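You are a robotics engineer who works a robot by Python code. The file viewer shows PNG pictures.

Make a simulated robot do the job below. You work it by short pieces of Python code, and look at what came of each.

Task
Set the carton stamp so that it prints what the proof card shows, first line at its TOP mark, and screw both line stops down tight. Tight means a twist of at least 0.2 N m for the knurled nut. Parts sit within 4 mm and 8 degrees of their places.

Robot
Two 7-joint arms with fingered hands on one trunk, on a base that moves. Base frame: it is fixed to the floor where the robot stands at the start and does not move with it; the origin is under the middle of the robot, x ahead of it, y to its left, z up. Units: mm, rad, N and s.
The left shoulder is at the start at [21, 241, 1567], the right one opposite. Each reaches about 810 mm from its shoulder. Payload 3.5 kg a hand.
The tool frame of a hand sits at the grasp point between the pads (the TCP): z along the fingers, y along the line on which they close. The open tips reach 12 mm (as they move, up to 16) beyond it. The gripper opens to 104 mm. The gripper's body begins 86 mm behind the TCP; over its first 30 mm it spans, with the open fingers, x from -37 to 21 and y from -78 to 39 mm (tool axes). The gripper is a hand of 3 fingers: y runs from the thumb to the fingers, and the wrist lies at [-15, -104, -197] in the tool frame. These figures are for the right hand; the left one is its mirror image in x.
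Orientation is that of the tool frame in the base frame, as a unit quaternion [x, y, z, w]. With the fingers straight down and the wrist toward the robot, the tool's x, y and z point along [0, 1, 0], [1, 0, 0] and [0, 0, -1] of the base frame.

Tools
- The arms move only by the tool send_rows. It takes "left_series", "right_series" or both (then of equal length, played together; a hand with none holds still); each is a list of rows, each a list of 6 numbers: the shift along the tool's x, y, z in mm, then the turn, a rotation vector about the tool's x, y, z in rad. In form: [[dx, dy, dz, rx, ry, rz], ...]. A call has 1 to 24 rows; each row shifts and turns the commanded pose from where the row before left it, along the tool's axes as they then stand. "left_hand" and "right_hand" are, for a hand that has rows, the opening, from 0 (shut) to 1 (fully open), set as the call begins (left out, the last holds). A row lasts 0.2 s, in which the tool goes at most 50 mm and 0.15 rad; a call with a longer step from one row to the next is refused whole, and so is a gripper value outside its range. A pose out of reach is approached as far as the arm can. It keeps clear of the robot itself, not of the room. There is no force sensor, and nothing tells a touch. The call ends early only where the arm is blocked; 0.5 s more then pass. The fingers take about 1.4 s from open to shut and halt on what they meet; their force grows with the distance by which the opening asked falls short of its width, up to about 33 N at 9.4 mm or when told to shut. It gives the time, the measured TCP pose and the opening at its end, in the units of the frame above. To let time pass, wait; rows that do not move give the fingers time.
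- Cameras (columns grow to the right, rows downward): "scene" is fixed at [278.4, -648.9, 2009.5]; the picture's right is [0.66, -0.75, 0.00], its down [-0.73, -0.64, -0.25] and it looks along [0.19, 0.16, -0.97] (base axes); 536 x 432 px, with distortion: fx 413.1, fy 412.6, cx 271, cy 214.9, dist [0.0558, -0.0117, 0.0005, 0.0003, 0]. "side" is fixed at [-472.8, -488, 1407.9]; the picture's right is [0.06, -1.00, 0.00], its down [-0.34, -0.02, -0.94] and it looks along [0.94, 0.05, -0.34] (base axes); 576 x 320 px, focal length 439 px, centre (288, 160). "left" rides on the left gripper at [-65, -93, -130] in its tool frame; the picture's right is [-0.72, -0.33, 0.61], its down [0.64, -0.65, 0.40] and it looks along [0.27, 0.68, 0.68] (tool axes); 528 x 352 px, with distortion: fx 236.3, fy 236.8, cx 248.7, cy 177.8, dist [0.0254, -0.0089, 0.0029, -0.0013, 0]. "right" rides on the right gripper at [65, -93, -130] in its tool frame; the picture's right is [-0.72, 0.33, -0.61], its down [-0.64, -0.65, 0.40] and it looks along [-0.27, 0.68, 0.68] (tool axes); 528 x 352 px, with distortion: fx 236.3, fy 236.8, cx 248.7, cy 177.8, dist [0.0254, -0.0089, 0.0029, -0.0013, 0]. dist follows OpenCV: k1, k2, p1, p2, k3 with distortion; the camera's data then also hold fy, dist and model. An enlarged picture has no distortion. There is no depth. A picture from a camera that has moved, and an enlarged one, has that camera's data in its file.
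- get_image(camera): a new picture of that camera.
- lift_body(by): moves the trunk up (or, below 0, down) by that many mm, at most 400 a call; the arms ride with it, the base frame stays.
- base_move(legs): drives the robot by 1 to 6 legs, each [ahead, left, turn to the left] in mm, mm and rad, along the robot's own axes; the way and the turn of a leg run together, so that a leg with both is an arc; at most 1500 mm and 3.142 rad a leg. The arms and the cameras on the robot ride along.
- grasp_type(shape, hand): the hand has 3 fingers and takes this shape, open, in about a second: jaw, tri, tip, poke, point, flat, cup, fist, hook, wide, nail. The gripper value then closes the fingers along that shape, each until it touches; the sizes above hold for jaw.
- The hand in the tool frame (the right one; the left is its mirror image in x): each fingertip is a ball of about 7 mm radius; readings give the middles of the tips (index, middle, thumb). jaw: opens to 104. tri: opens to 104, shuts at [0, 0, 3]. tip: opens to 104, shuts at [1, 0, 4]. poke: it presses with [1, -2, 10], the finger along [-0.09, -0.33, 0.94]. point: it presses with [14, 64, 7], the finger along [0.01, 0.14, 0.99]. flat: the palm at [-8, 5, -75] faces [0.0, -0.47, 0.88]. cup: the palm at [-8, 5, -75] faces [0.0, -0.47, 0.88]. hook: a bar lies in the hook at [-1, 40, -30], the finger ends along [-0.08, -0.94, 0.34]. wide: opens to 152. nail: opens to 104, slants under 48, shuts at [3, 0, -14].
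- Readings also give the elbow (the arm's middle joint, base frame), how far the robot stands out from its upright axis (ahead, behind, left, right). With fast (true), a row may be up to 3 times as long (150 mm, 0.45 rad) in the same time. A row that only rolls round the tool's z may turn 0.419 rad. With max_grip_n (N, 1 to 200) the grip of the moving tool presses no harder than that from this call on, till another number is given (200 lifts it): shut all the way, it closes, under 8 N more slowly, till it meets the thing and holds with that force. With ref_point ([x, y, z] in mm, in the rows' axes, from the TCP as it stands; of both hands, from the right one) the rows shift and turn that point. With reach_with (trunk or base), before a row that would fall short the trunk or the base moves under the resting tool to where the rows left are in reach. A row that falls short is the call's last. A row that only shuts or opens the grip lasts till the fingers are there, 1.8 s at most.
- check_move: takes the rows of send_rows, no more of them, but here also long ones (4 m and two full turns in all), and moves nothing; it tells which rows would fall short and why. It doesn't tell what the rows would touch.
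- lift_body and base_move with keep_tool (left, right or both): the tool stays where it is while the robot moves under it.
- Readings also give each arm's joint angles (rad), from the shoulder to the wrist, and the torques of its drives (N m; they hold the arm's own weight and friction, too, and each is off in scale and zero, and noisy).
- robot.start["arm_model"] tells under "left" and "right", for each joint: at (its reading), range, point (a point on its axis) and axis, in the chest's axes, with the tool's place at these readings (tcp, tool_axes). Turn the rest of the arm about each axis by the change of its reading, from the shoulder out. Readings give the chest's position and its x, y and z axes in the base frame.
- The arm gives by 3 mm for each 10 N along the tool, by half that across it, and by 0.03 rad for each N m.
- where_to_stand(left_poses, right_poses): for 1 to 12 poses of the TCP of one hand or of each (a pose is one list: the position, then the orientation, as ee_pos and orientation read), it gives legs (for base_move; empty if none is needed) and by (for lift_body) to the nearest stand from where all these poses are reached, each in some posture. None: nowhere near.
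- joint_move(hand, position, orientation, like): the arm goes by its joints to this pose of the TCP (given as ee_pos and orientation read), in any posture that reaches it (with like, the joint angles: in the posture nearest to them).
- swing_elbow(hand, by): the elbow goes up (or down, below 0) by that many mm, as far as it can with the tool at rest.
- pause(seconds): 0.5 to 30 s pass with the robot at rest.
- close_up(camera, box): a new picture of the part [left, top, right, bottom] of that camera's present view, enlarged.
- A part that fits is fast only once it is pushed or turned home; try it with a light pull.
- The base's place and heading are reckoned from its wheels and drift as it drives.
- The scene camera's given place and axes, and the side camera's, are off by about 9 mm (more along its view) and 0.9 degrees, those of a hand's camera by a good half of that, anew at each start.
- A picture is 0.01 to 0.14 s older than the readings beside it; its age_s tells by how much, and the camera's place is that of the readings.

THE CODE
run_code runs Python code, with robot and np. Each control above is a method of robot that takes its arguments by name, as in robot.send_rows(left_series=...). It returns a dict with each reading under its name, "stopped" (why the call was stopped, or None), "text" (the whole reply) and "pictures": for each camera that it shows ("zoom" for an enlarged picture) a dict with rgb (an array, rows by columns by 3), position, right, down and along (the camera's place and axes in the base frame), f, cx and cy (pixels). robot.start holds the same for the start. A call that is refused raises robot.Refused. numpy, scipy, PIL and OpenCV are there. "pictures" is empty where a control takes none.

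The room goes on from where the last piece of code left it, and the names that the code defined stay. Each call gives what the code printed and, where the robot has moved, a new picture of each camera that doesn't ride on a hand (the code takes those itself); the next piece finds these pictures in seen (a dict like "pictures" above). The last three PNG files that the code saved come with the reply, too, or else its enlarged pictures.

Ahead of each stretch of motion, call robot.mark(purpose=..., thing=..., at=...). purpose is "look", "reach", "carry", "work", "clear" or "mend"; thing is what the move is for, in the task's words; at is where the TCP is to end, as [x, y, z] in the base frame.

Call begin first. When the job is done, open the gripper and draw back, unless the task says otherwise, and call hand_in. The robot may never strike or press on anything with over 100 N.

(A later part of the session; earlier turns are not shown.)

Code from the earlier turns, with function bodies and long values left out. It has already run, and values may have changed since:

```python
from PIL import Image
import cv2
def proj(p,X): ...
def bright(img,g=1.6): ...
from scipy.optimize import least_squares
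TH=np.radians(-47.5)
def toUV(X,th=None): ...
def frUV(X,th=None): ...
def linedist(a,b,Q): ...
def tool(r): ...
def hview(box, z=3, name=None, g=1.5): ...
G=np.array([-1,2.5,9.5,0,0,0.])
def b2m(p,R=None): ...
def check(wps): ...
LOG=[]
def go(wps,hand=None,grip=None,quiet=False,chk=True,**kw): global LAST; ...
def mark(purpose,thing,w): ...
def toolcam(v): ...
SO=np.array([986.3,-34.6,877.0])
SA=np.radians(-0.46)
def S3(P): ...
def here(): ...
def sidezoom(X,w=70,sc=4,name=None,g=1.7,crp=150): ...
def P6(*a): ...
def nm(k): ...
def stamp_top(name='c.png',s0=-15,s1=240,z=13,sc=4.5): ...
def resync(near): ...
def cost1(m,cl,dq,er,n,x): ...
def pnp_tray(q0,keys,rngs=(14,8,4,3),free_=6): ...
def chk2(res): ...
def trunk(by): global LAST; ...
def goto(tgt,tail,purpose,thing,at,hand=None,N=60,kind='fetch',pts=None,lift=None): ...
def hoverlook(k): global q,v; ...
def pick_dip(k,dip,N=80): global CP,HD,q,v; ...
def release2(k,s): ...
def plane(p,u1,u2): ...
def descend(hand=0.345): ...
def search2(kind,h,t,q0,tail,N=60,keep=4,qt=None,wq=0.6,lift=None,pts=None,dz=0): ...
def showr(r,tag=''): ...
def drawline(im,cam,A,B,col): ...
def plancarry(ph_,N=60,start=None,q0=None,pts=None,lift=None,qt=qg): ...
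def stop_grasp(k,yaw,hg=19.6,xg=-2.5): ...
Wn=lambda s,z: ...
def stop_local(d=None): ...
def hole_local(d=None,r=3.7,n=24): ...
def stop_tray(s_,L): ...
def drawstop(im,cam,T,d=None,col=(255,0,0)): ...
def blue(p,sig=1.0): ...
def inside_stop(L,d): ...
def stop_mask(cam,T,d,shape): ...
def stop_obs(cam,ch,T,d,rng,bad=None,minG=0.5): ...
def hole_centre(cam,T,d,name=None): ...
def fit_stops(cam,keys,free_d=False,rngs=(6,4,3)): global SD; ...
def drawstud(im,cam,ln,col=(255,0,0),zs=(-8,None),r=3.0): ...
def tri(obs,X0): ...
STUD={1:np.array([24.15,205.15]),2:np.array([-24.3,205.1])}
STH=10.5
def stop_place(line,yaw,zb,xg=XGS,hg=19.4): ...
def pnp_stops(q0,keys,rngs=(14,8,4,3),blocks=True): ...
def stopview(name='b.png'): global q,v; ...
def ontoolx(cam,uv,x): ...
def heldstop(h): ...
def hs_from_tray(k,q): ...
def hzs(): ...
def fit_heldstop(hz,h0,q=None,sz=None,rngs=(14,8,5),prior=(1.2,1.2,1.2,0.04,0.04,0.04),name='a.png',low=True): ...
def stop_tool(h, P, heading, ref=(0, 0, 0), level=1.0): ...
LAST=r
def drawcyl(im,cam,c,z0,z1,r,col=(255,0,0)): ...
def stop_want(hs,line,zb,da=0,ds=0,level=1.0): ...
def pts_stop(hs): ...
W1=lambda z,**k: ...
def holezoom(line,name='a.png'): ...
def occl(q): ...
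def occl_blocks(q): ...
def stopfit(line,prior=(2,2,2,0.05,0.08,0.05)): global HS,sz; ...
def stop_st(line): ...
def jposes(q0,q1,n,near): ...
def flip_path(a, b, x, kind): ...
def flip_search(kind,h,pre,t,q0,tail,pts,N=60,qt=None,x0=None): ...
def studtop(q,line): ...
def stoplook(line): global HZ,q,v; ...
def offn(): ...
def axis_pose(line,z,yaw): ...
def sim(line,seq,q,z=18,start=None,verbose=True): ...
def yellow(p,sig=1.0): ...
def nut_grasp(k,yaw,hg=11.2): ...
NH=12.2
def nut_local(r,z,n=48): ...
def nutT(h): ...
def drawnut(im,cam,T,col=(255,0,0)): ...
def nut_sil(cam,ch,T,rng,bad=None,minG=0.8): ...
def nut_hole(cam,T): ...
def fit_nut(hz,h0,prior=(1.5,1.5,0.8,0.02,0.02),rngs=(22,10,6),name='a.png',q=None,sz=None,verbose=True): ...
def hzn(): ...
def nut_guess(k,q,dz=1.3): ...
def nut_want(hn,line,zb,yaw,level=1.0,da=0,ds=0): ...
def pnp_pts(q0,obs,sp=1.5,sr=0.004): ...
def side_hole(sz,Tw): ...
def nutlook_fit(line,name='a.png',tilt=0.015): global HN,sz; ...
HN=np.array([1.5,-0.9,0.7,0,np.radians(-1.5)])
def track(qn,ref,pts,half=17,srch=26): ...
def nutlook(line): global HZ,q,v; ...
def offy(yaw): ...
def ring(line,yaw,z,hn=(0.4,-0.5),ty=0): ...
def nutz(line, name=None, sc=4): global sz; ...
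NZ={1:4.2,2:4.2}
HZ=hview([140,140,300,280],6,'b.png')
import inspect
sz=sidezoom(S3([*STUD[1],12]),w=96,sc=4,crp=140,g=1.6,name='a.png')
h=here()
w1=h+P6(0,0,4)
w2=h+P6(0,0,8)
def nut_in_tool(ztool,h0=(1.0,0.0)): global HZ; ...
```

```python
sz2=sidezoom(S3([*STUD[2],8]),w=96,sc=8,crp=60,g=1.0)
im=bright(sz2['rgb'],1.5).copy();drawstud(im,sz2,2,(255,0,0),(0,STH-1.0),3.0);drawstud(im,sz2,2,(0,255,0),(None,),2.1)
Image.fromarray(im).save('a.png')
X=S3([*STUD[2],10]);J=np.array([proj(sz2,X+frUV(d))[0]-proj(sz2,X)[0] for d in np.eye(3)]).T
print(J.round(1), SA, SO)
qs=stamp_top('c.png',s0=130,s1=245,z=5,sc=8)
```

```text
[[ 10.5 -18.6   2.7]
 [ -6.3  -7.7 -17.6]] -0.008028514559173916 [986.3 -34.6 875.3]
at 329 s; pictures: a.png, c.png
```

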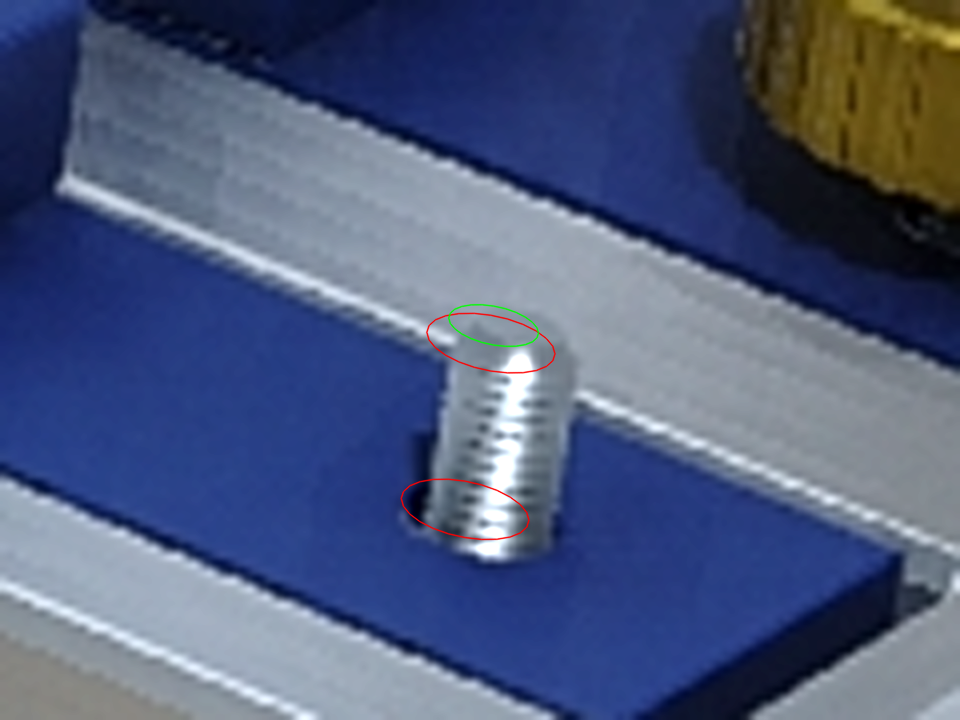

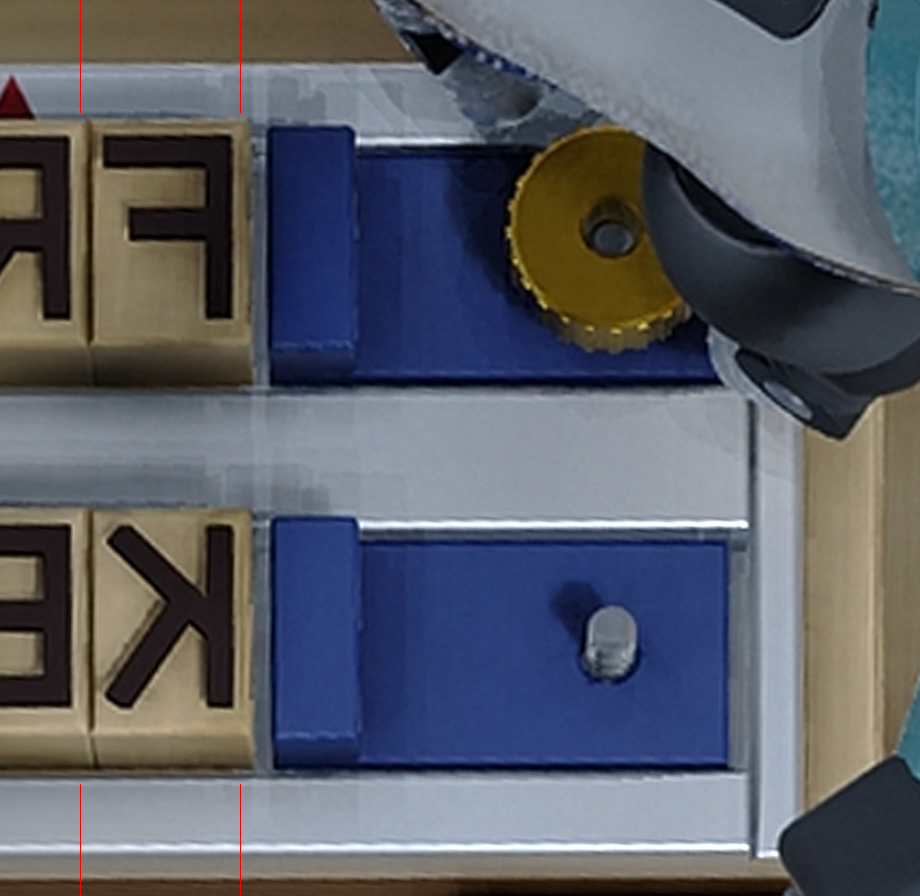

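```python
SO[1]-=1.25
OFK=np.array([[30,1.2,-4.0],[45,1.2,-4.0],[90,1.6,-3.2],[180,2.25,-2.4],[272,1.1,-4.6]])
def arc(line,y0,y1,z0,z1,step=8.4,blend=True,zprof=None):
    n=int(np.ceil(abs(y1-y0)/step));h=here();ws=[];d=h-ring(line,y0,z0);d[3]=0
    for i in range(1,n+1):
        t=i/n;z=z0+(z1-z0)*(t if zprof is None else zprof(t))
        w=ring(line,y0+(y1-y0)*t,z)
        if blend: w=w+d*max(0,1-i/4)
        ws.append(w)
    return ws
ws=arc(1,45,140,897.6,897.6)
mark('work','knurled nut',ws[-1])
r=go(ws)
print(nut_in_tool(10.5,(0.5,0)))
NZ[1]=nutz(1,'a.png')
```

```text
t 331.9 at [1008.5 -239.1  898.2  139.8] err [ 1.8 -1.2  0.6] [-0.0002  0.0028 -0.003 ] w 32.2 [[-0.8, 22.8, 4.4], [-8.5, -3.8, -47.4], [0.4, -24.0, 3.5]] q [-0.62  1.33 -1.45  1.06  0.72  1.17 -0.38] elb [1036. -147. 1326.]
(array([ 0.1,  2.2, 10.5,  0. ,  0. ]), (3.6967506408691406, np.float64(-2.4868995751603507e-14), np.float64(-2.4868995751603507e-14), 3.5))
nut z 3.82 side offset px -2.1 hole r 3.8
at 332 s; pictures: scene, side, b.png, a.png
```

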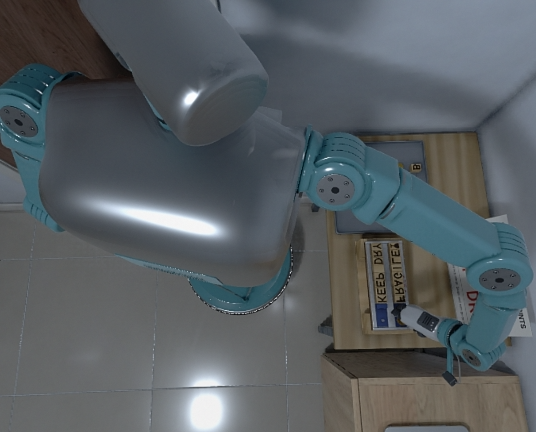

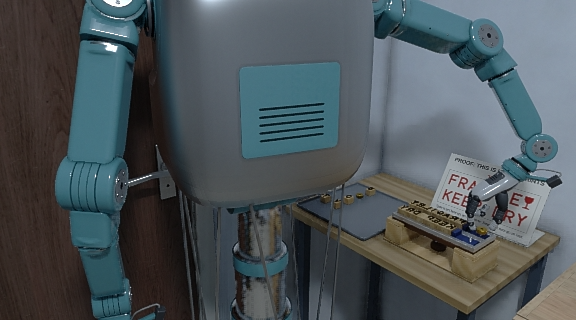

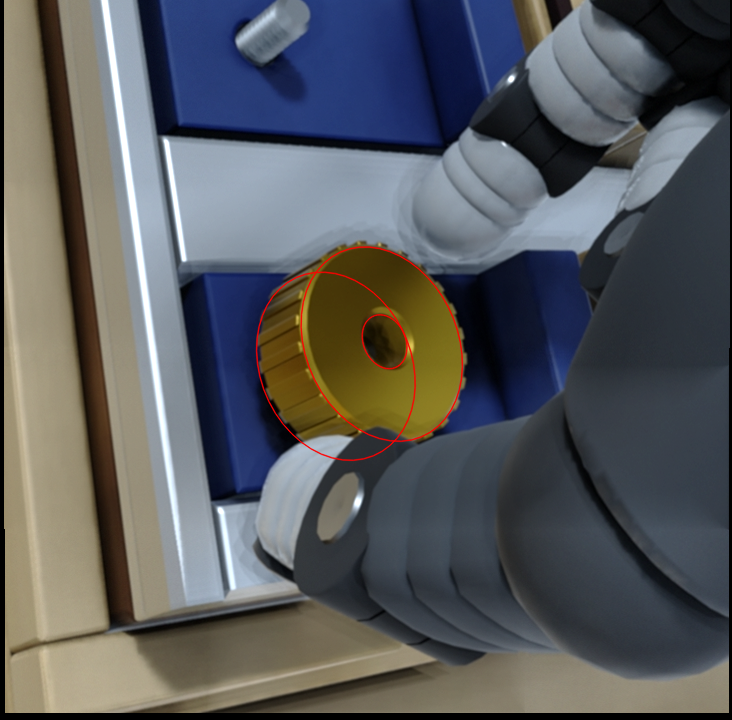

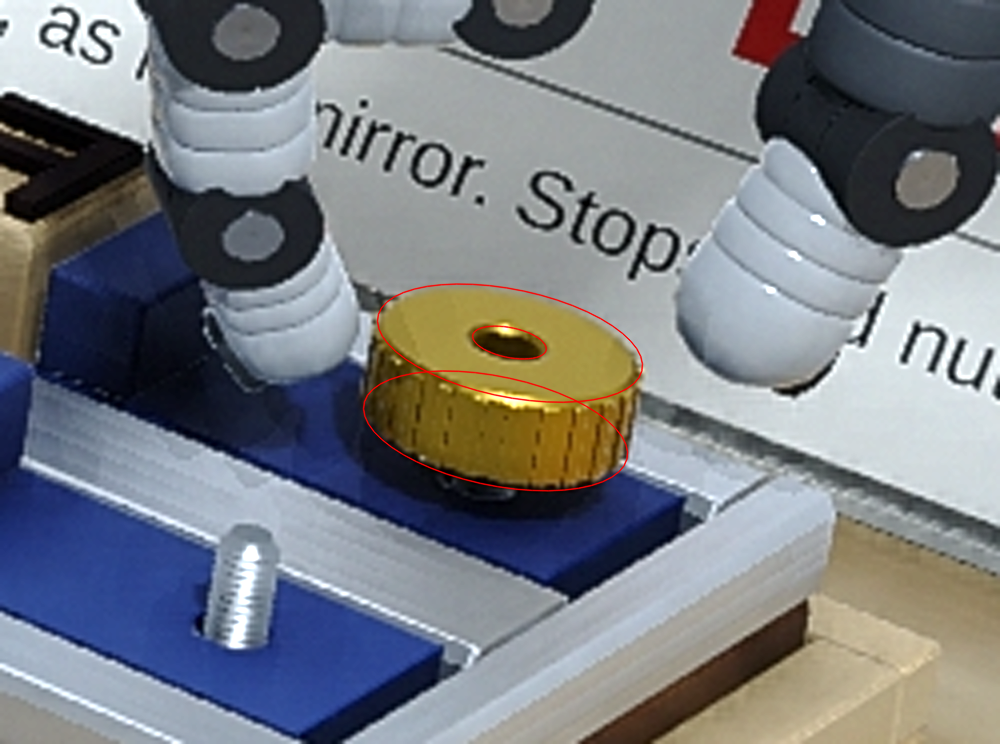

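```python
OFK=np.array([[30,1.4,-4.0],[45,1.4,-4.0],[90,1.9,-3.2],[140,2.5,-2.4],[180,2.25,-2.4],[272,1.1,-4.6]])
sm=lambda t:(lambda x:x*x*(3-2*x))(np.clip(t,0,1))
ws=arc(1,140,240,897.6,890.0,zprof=lambda t:sm(t/0.9))
mark('work','knurled nut',ws[-1])
r=go(ws)
def nut_now(line,zn):
    zt=b2m(*tool(LAST))[2]-(SO[2]+zn+NH)+0.2
    h,hb=nut_in_tool(zt,(0.8,-0.3));print('nut in tool',h[:3].round(2),'score',round(hb[0],2));return h
h=nut_now(1,NZ[1])
print(nutz(1,'a.png'))
```

```text
t 334.7 at [1006.8 -238.6  892.7 -120.2] err [ 0.1 -1.   2.7] [-0.0023  0.0017 -0.0034] w 32.2 [[-0.8, 22.8, 4.4], [-8.5, -3.8, -47.4], [0.4, -24.0, 3.5]] q [-0.24  1.54 -1.49  1.66 -1.46  0.45  0.16] elb [1061. -100. 1374.]
nut in tool [ 0.9  -0.4   1.55] score 2.97
nut z 3.84 side offset px -0.6 hole r 3.9
3.841208742752477
at 335 s; pictures: scene, side, b.png, a.png
```

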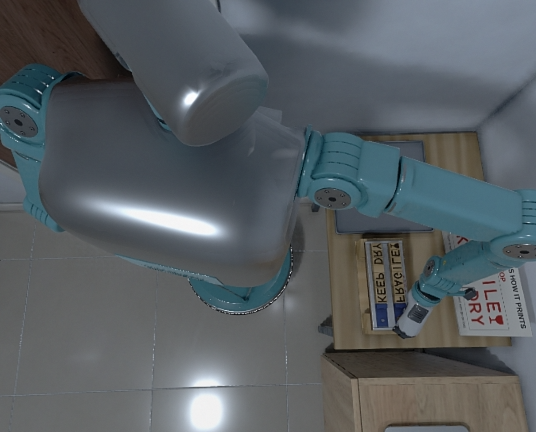

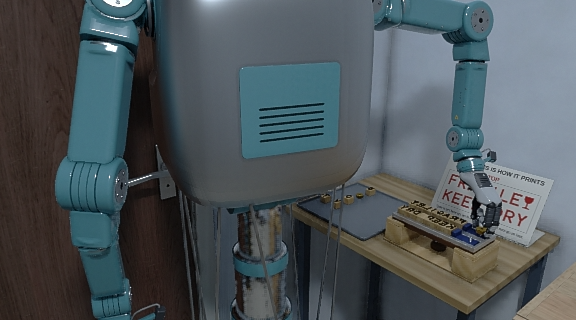

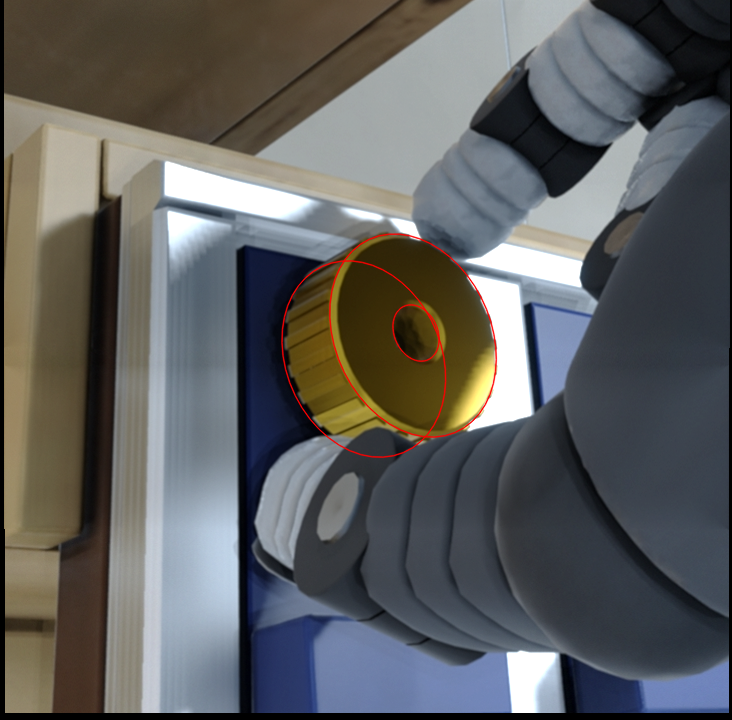

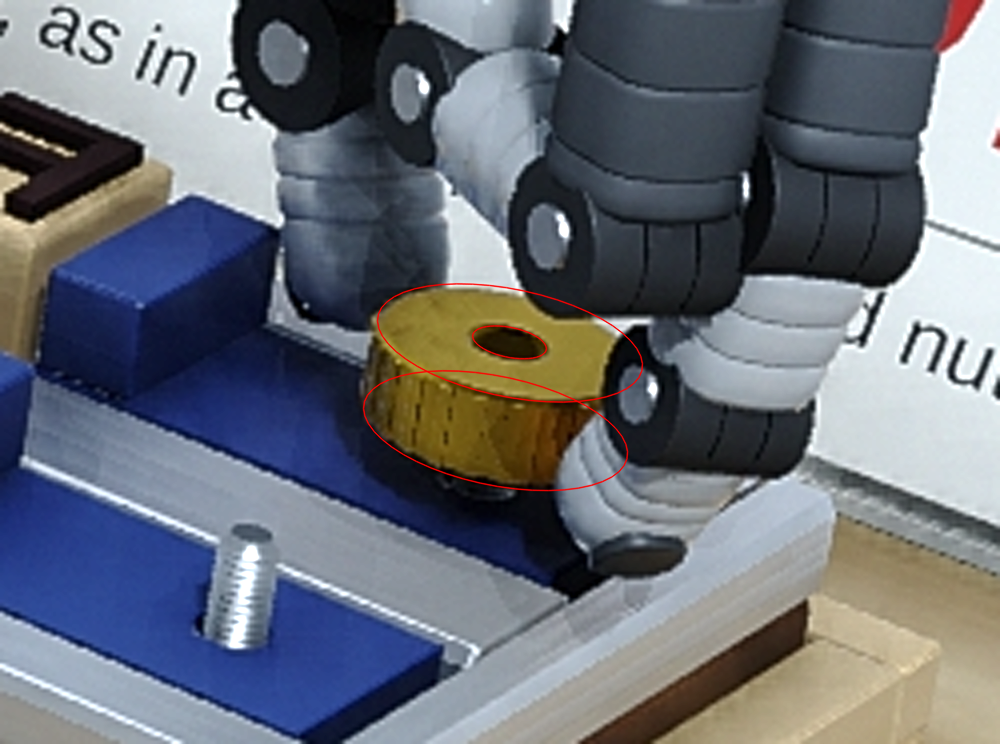

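```python
ws=[here()]+arc(1,240,140,890.0,889.6)
mark('work','knurled nut',ring(1,40,889.6))
r=go(ws,hand=0,grip=20)
h=nut_now(1,NZ[1]-0.3)
print(nutz(1,'a.png'))
```

```text
t 338.6 at [1006.4 -237.8  891.9  139.9] err [0.3 0.3 2.3] [ 0.0023  0.0087 -0.001 ] w 16.6 [[-0.2, 14.7, 4.3], [-9.2, -1.9, -59.1], [2.5, -18.1, 2.4]] q [-0.56  1.3  -1.52  1.03  0.72  1.18 -0.37] elb [1032. -144. 1320.]
nut in tool [ 1.1  -1.3   1.05] score 3.28
nut z 3.51 side offset px -1.5 hole r 3.9
3.507285983197651
at 339 s; pictures: scene, side, b.png, a.png
```

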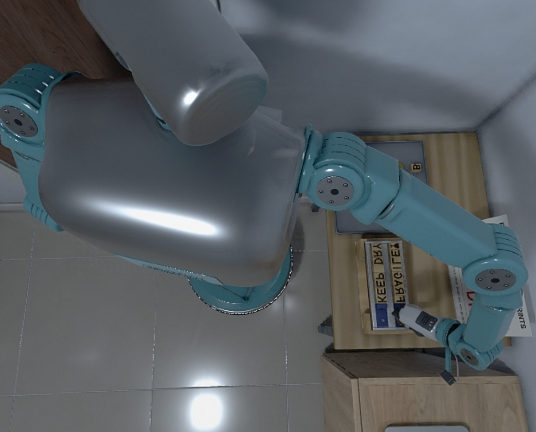

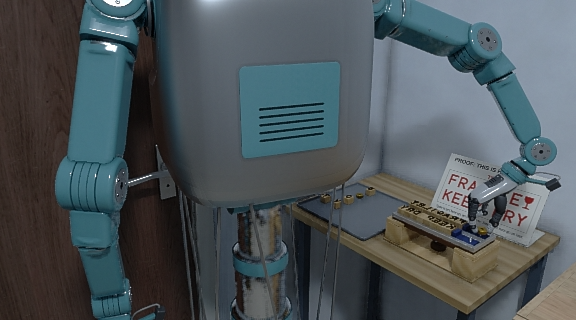

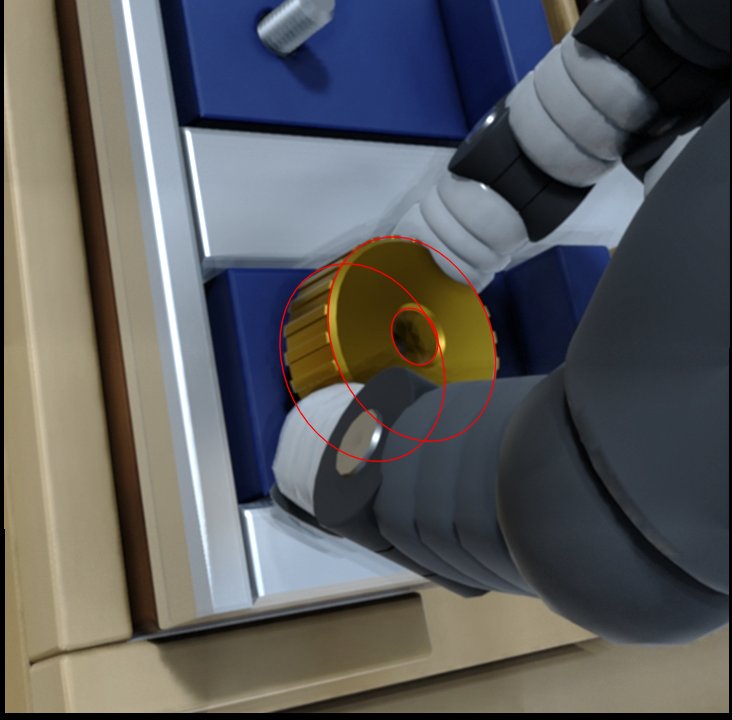

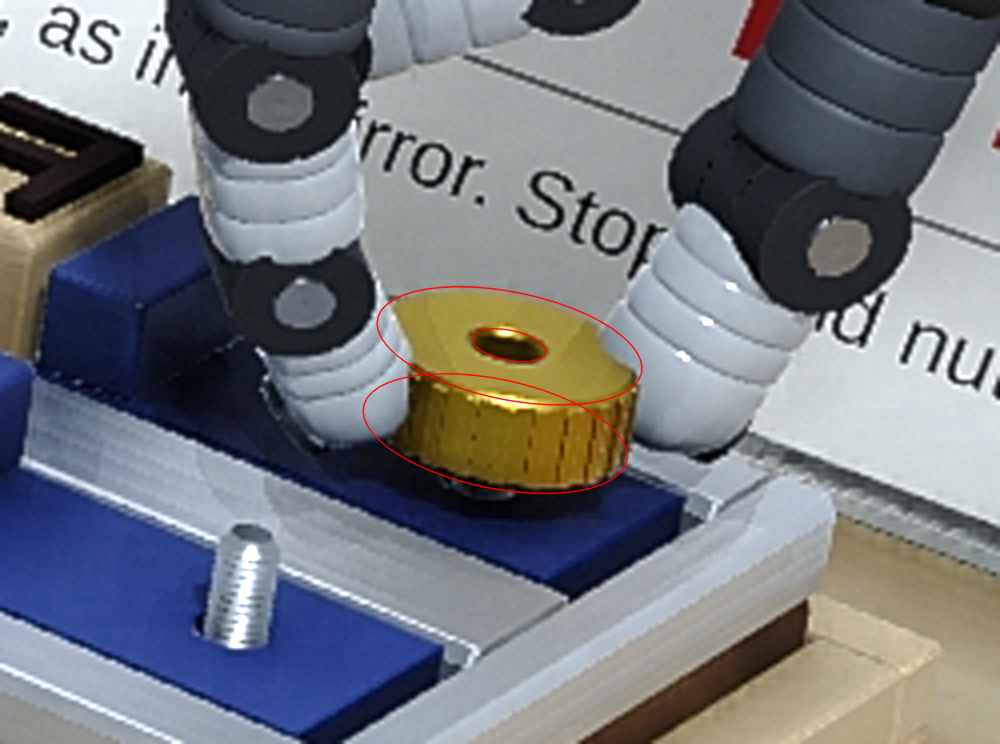

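```python
r=go(arc(1,140,44,889.6,889.6))
def back(line,zg,y0=44,y1=240,lift=8.5,op=0.31):
    h=here();z0=h[2];n=23;ws=[h];d=h-ring(line,y0,z0);d[3]=0
    for i in range(1,n+1):
        y=y0+(y1-y0)*i/n
        z=z0+lift*sm(i/2.6) if y<130 else (z0+lift)+(zg-z0-lift)*sm((y-130)/(y1-10-130))
        ws.append(ring(line,y,z)+d*max(0,1-i/4))
    return ws
ws=back(1,889.0);print(np.round(ws[:6],1));print(check(ws))
mark('work','knurled nut',ws[-1])
r=go(ws,hand=0.31)
z=nutz(1,'a.png');NZ[1]=z
h=nut_now(1,NZ[1])
```

```text
t 341.5 at [1009.  -238.9  891.1   43.8] err [ 0.9 -1.8  1.5] [-0.0001  0.008  -0.0031] w 16.2 [[-0.2, 14.7, 4.3], [-9.2, -1.9, -59.1], [2.5, -18.1, 2.4]] q [-0.9   1.22 -1.26  1.44  1.86  1.27  0.13] elb [1012. -182. 1325.]
[[1008.  -237.1  889.6   44.     0.     0. ]
 [1007.9 -237.2  892.4   52.5    0.     0. ]
 [1007.8 -237.2  897.    61.     0.     0. ]
 [1007.7 -237.3  898.1   69.6    0.     0. ]
 [1007.5 -237.4  898.1   78.1    0.     0. ]
 [1007.4 -237.5  898.1   86.6    0.     0. ]]
every row is in reach
t 347.7 at [1007.6 -239.4  891.5 -120.4] err [ 0.9 -1.8  2.5] [-0.0032  0.0076 -0.0062] w 30.2 [[-0.4, 23.8, 5.0], [-9.3, -3.5, -47.2], [-0.5, -23.9, 3.2]] q [-0.22  1.54 -1.5   1.65 -1.44  0.46  0.13] elb [1062. -100. 1373.]
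nut z 3.04 side offset px 0.9 hole r 3.9
nut in tool [0.3  0.3  1.12] score 3.29
at 348 s; pictures: scene, side, a.png, b.png
```

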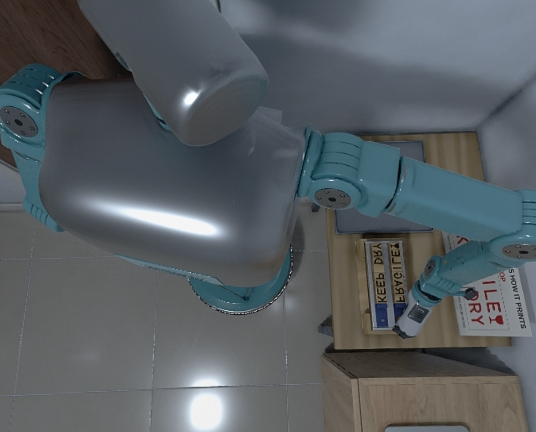

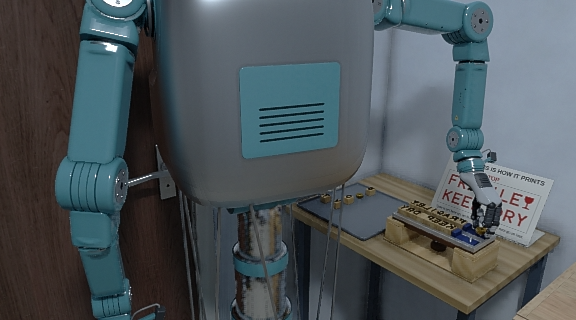

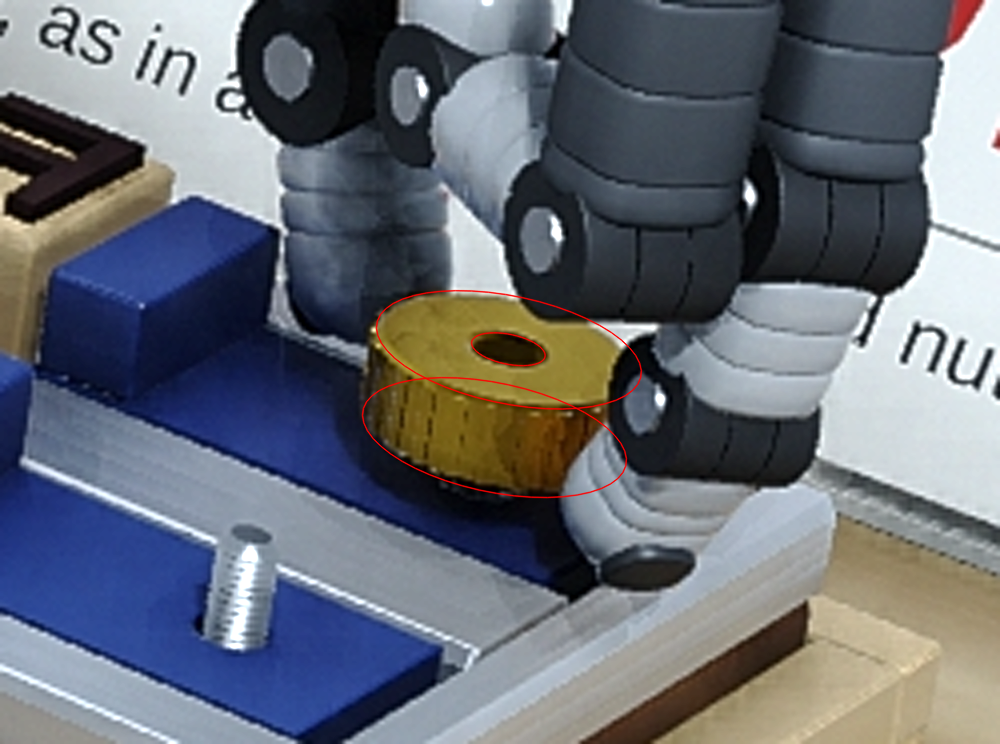

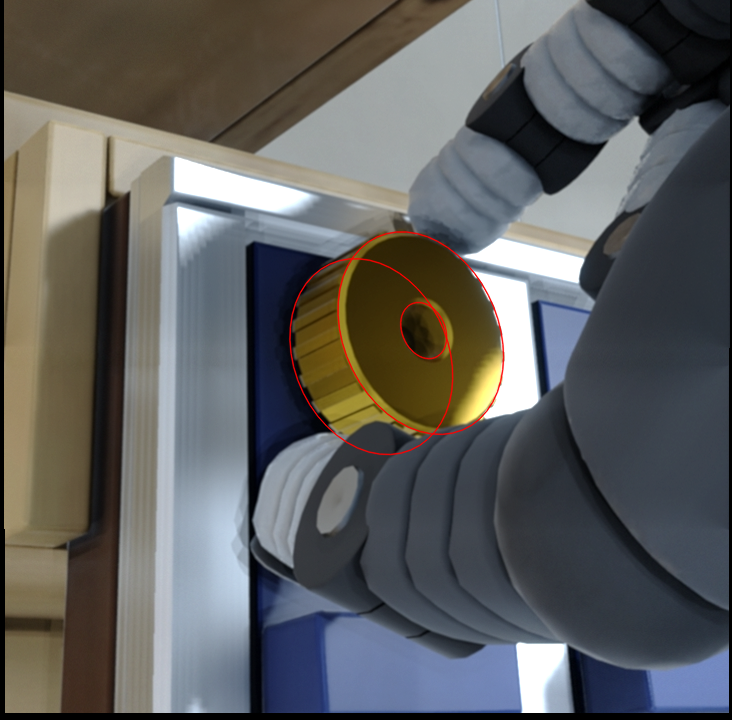

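```python
def stroke(line,z1,y1=44,grip=20):
    h=here();ws=[h]+arc(line,h[3],y1,h[2],z1,step=8.55);assert len(ws)<=24
    mark('work','knurled nut',ws[-1]);return go(ws,hand=0,grip=grip)
def cycle(line,z1,zg,name='a.png'):
    stroke(line,z1)
    ws=back(line,zg);mark('work','knurled nut',ws[-1]);go(ws,hand=0.31)
    NZ[line]=nutz(line,name);return nut_now(line,NZ[line])
h=cycle(1,888.8,888.2)
```

```text
t 353.5 at [1009.  -238.7  890.7   44. ] err [ 1.  -1.6  1.9] [-0.0021  0.006  -0.0003] w 16.1 [[-0.2, 14.6, 4.0], [-8.3, -3.2, -58.8], [1.3, -18.4, 2.8]] q [-0.94  1.22 -1.2   1.44  1.85  1.25  0.11] elb [1009. -184. 1328.]
t 359.6 at [1008.8 -239.4  889.6 -120.2] err [ 2.1 -1.8  1.4] [-0.0049  0.0053 -0.0034] w 31.2 [[-0.2, 22.7, 4.9], [-9.2, -3.9, -47.3], [1.2, -24.9, 2.8]] q [-0.2   1.52 -1.52  1.64 -1.45  0.46  0.14] elb [1059. -102. 1372.]
nut z 3.15 side offset px 4.7 hole r 4.4
nut in tool [ 1.8  -0.3  -0.88] score 3.2
at 360 s; pictures: scene, side, a.png, b.png
```

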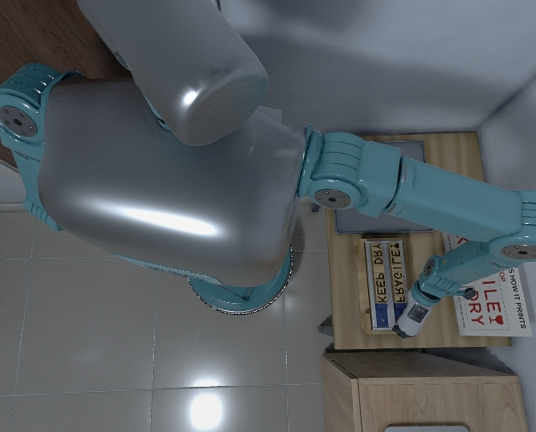

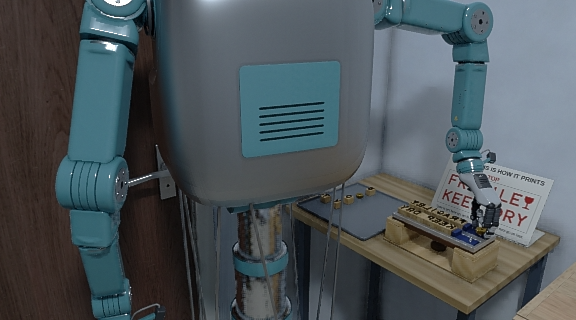

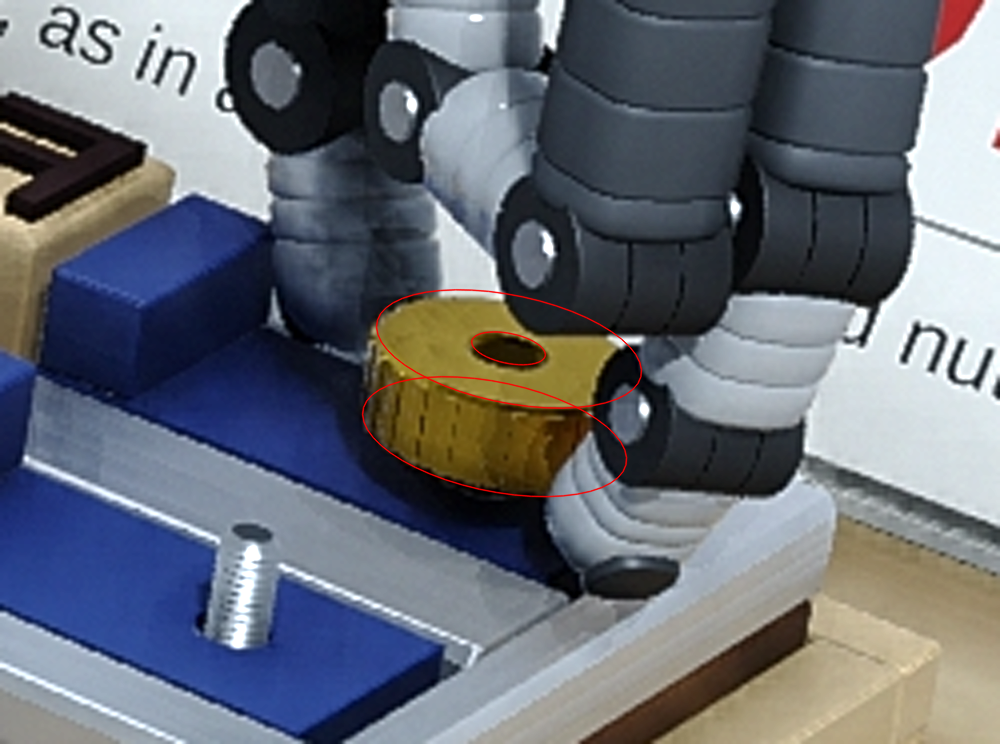

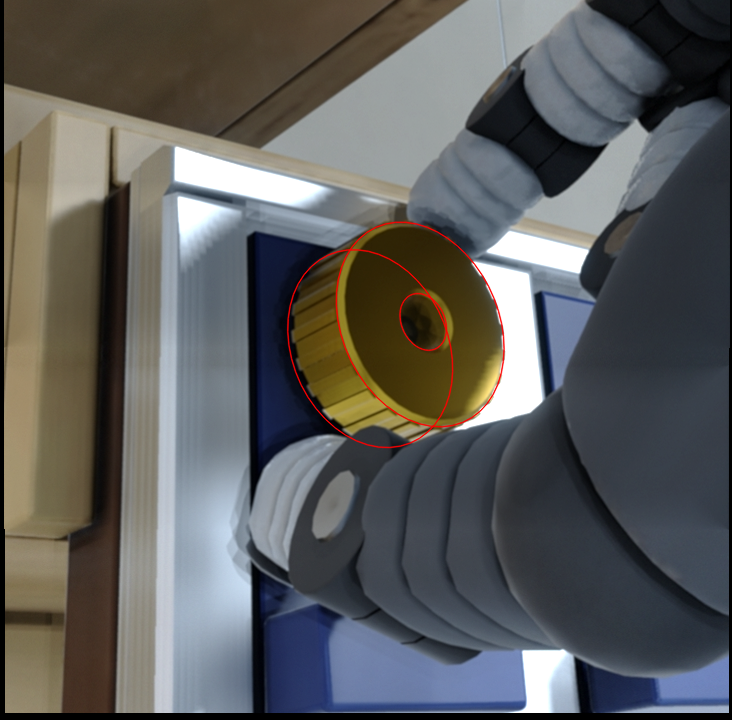

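```python
def nutz2(line,name='a.png',z0=None):
    # height from the upper-left outline of the nut's top (free at yaw 240 and 140), stamp shift from the outline's left side
    global sz
    sz=sidezoom(S3([*STUD[line],12]),w=96,sc=4,crp=125,g=1.0);z=NZ[line] if z0 is None else z0;dx=0
    ch=yellow(sz,2.0);c0=S3([*STUD[line],0])
    def TT(z,dx): return lambda L:S3(np.c_[STUD[line][0]+np.atleast_2d(L)[:,0],STUD[line][1]+dx+np.atleast_2d(L)[:,1],z+np.atleast_2d(L)[:,2]])
    for rng in (14,8):
        Tw=TT(z,dx);cx=proj(sz,Tw([0,0,NH]))[0]
        L,ob=nut_sil(sz,ch,Tw,rng,lambda P,c:(c[0]>cx[0]-25) or (c[1]>cx[1]+70),0.8)
        def f(x):
            us=proj(sz,TT(*x)(L));return np.concatenate([linedist(us[i],us[j],Q) for i,j,Q in ob]+[[x[1]*3]])
        s=least_squares(f,[z,dx],loss='soft_l1');z,dx=s.x
    im=bright(sz['rgb'],1.6).copy();drawnut(im,sz,TT(z,dx))
    for i,j,Q in ob: cv2.circle(im,tuple(Q[0].round().astype(int)),2,(0,255,255),-1)
    Image.fromarray(im).save(name);print('nut z %.2f ds %.2f n %d'%(z,dx,len(ob)));return z
print(nutz2(1))
```

```text
nut z 3.16 ds 0.27 n 15
3.1551979154733756
at 360 s; pictures: a.png
```

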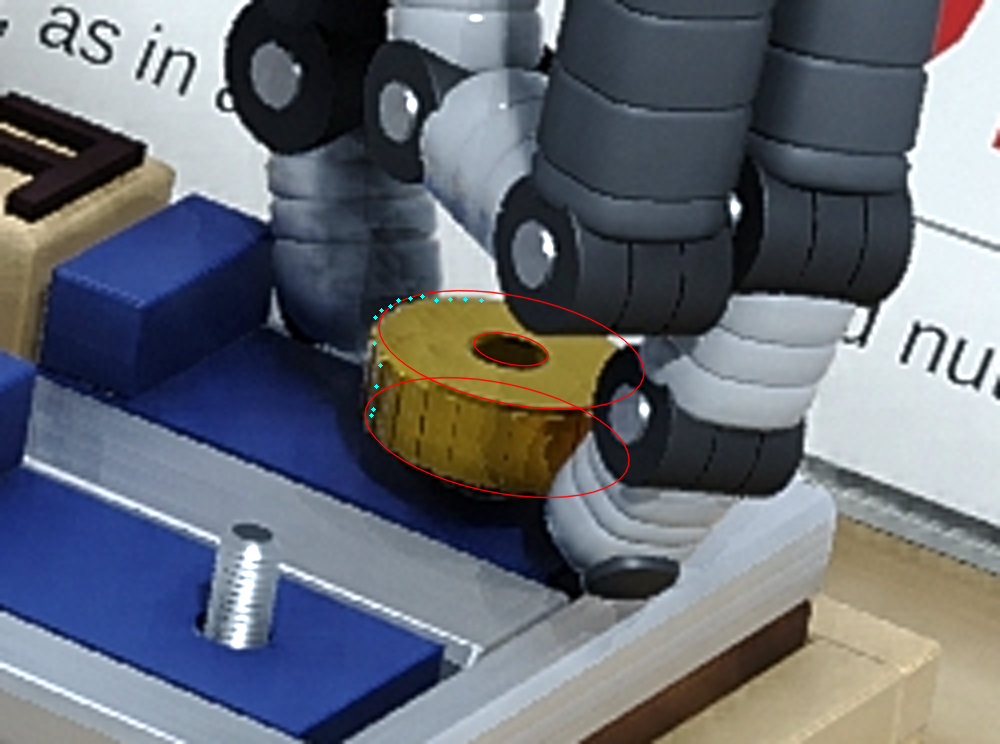

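```python
def nutrel(line,name='a.png'):
    # rectified side view round the nut with a height scale, tied to the other stud's side of the stamp
    global sz
    sz=sidezoom(S3([*STUD[line],10]),w=96,sc=4,crp=125,g=1.0);im=bright(sz['rgb'],1.6).copy()
    for z,col in ((0,(0,255,0)),(-2,(0,255,255))):
        cv2.polylines(im,[(proj(sz,S3(nut_local(3.5,NH)+[*STUD[line],z]))*16).round().astype(np.int32)],True,col,1,cv2.LINE_AA,4)
    drawstud(im,sz,3-line,(255,0,0),(None,),2.1)
    Image.fromarray(im).save(name);SZS.append(sz);return sz
SZS=[sz]
def cycle(line,z1,zg,dz=0.62,name='a.png'):
    stroke(line,z1)
    ws=back(line,zg);mark('work','knurled nut',ws[-1]);go(ws,hand=0.31)
    NZ[line]-=dz;nutrel(line,name);return nut_now(line,NZ[line])
NZ[1]=2.55
h=cycle(1,888.7,888.4)
```

```text
t 365.6 at [1008.8 -237.5  888.8   43.7] err [ 0.7 -0.4  0.1] [-0.006  -0.0001 -0.006 ] w 17.9 [[2.4, 14.9, 4.8], [-8.6, -1.5, -58.2], [8.6, -16.6, 2.2]] q [-0.88  1.22 -1.27  1.43  1.87  1.27  0.12] elb [1008. -179. 1320.]
t 371.9 at [1009.1 -239.6  890.3 -120.2] err [ 2.4 -2.   1.9] [-0.0029  0.0056 -0.0034] w 30.9 [[-0.3, 23.0, 3.5], [-9.6, -4.4, -46.1], [-1.0, -24.0, 3.5]] q [-0.24  1.53 -1.49  1.65 -1.45  0.46  0.14] elb [1062. -101. 1372.]
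nut in tool [ 0.   -0.6   1.03] score 2.97
at 372 s; pictures: scene, side, a.png, b.png
```

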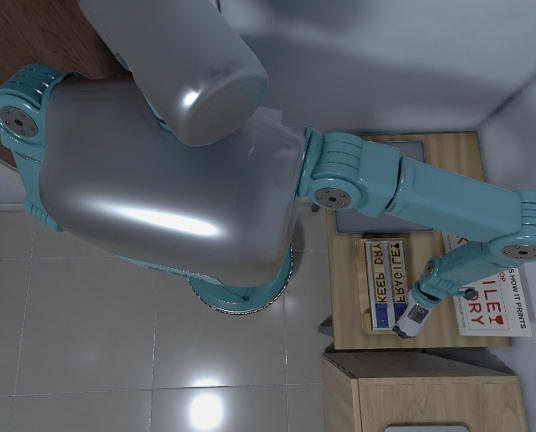

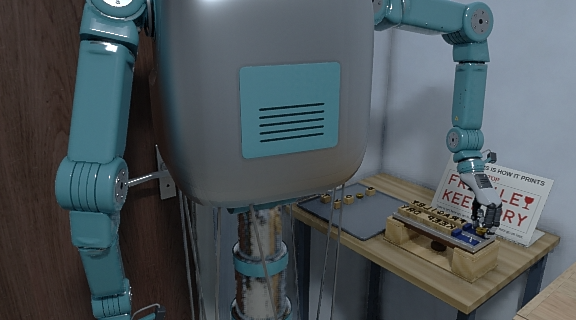

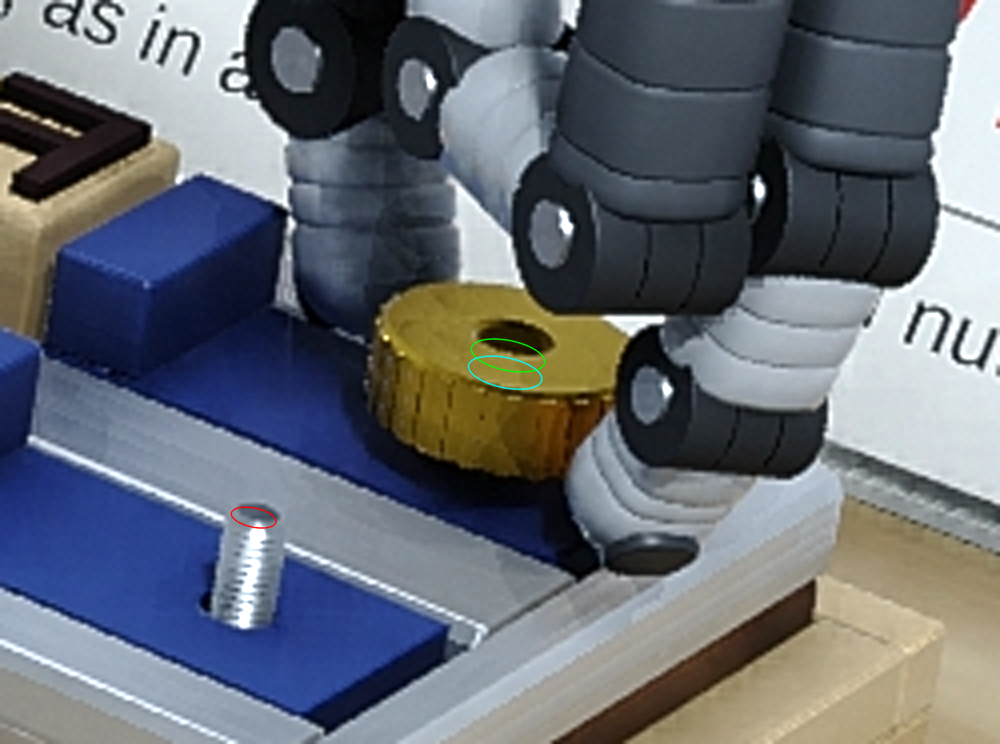

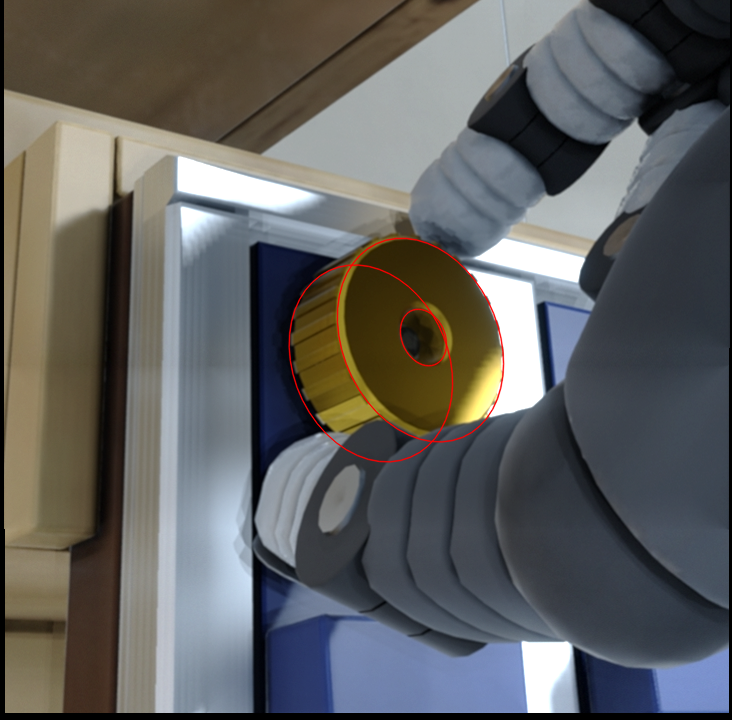

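```python
NZ[1]=1.85
r=stroke(1,889.8)
NZ[1]-=0.55;nutrel(1);h=nut_now(1,NZ[1])
print(r['right_joint torques'] if 'right_joint torques' in r else [k for k in r])
```

```text
t 377.7 at [1009.3 -239.7  890.1   43.9] err [ 1.3 -2.6  0.3] [-0.0041  0.0059 -0.0017] w 17.6 [[3.5, 15.2, 4.4], [-9.3, -1.4, -59.0], [4.2, -16.8, 3.5]] q [-0.92  1.21 -1.23  1.43  1.85  1.25  0.12] elb [1013. -182. 1323.]
nut in tool [ 3.2  -0.6   1.46] score 2.52
[-5.61, 7.75, -1.92, 0.89, -0.09, 1.12, 0.11]
at 378 s; pictures: scene, side, a.png, b.png
```

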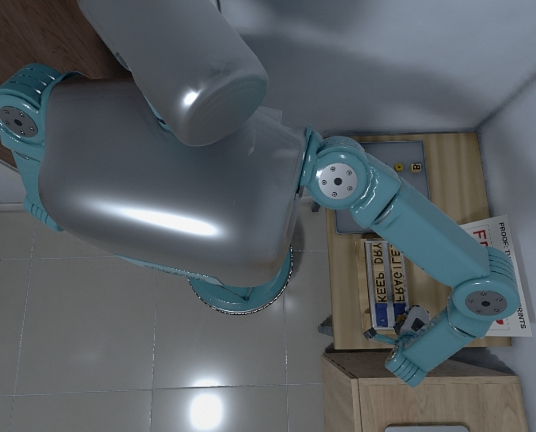

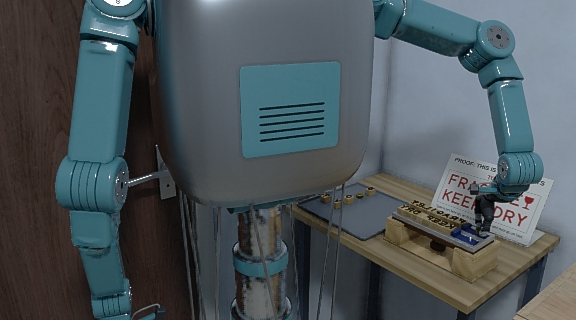

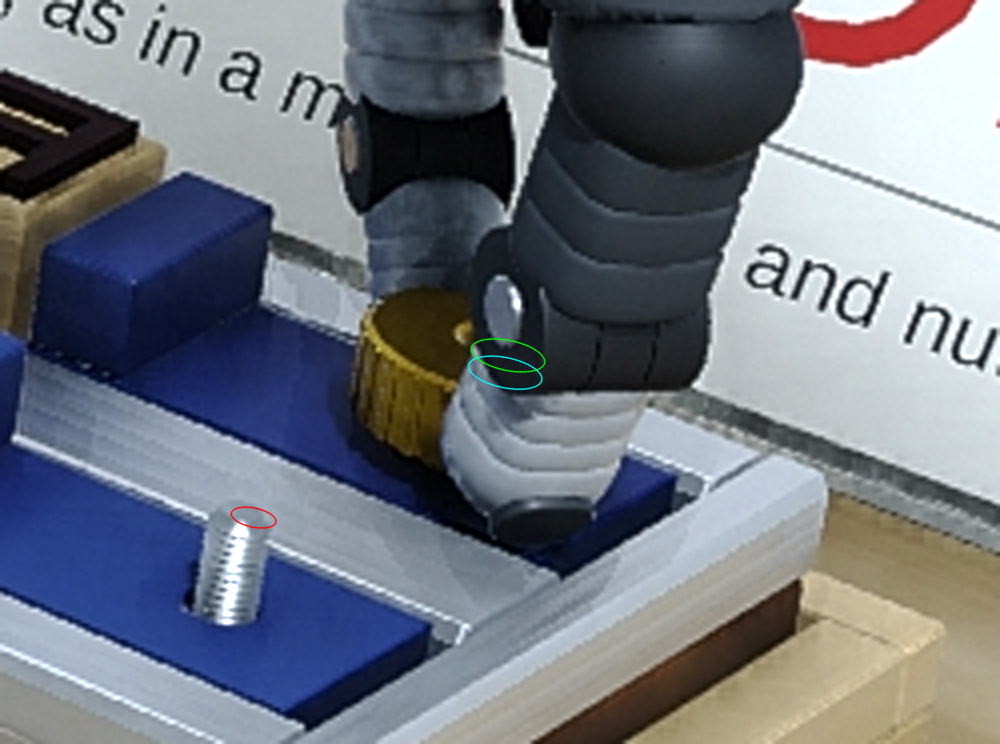

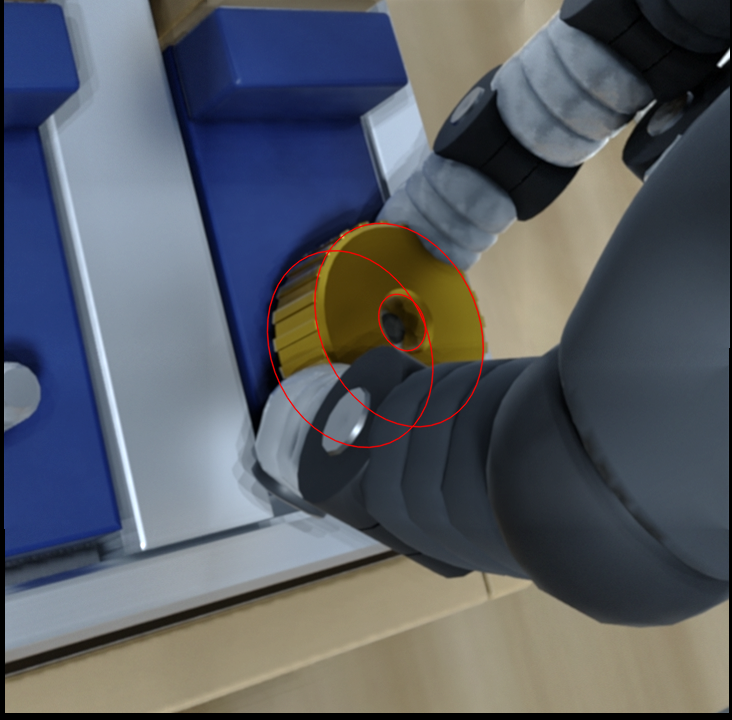

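```python
SREF=SZS[1];SO_REF=SO.copy()
X=S3([*STUD[2],10]);Js=np.array([proj(SREF,X+frUV(d))[0]-proj(SREF,X)[0] for d in np.eye(3)]).T
d0=np.linalg.solve(Js[:,:2],[4,-2]);print(Js.round(1),d0)
SO_REF[:2]+=d0*[0.5,1]
SPTS=[[*STUD[2],6],[-10.5,220.5,0],[10.5,163.5,11.6],[38,173,11.6],[-10.5,174,0],[-38,220.5,0],[56,229,1.5]]
def stampfix(sz,apply=True):
    keep=SO.copy();SO[:]=SO_REF
    obs=track(sz,SREF,SPTS,half=34,srch=40)
    D=np.array([uv-proj(sz,S3(X))[0] for X,uv,w in obs]);m=np.median(D,0)
    A=np.r_[Js[:,:2],[[4,0]]];d=np.linalg.lstsq(A,np.r_[m,0],rcond=None)[0]
    print('stamp px',D.round(0).tolist(),'-> shift',d.round(2))
    SO[:]=SO_REF+np.r_[d,0] if apply else keep
    return d
for s_ in SZS: stampfix(s_,False)
stampfix(SZS[-1])
print(SO)
```

```text
[[ 5.3 -9.3  1.4]
 [-3.2 -3.9 -8.8]] [ 0.68485224 -0.04312135]
stamp px [[-1.0, 0.0], [-1.0, 0.0], [-9.0, -2.0], [-0.0, 0.0]] -> shift [-0.06  0.08]
stamp px [[0.0, 0.0], [-0.0, 0.0], [-0.0, 0.0], [0.0, 0.0]] -> shift [-0. -0.]
stamp px [[-20.0, 16.0], [-17.0, -2.0], [-14.0, -3.0], [32.0, 12.0]] -> shift [-1.27  0.74]
stamp px [[-20.0, 16.0], [-17.0, -2.0], [-14.0, -3.0], [32.0, 12.0]] -> shift [-1.27  0.74]
[985.37445468 -35.14914094 875.3       ]
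at 378 s; pictures: none, as the robot has not moved
```

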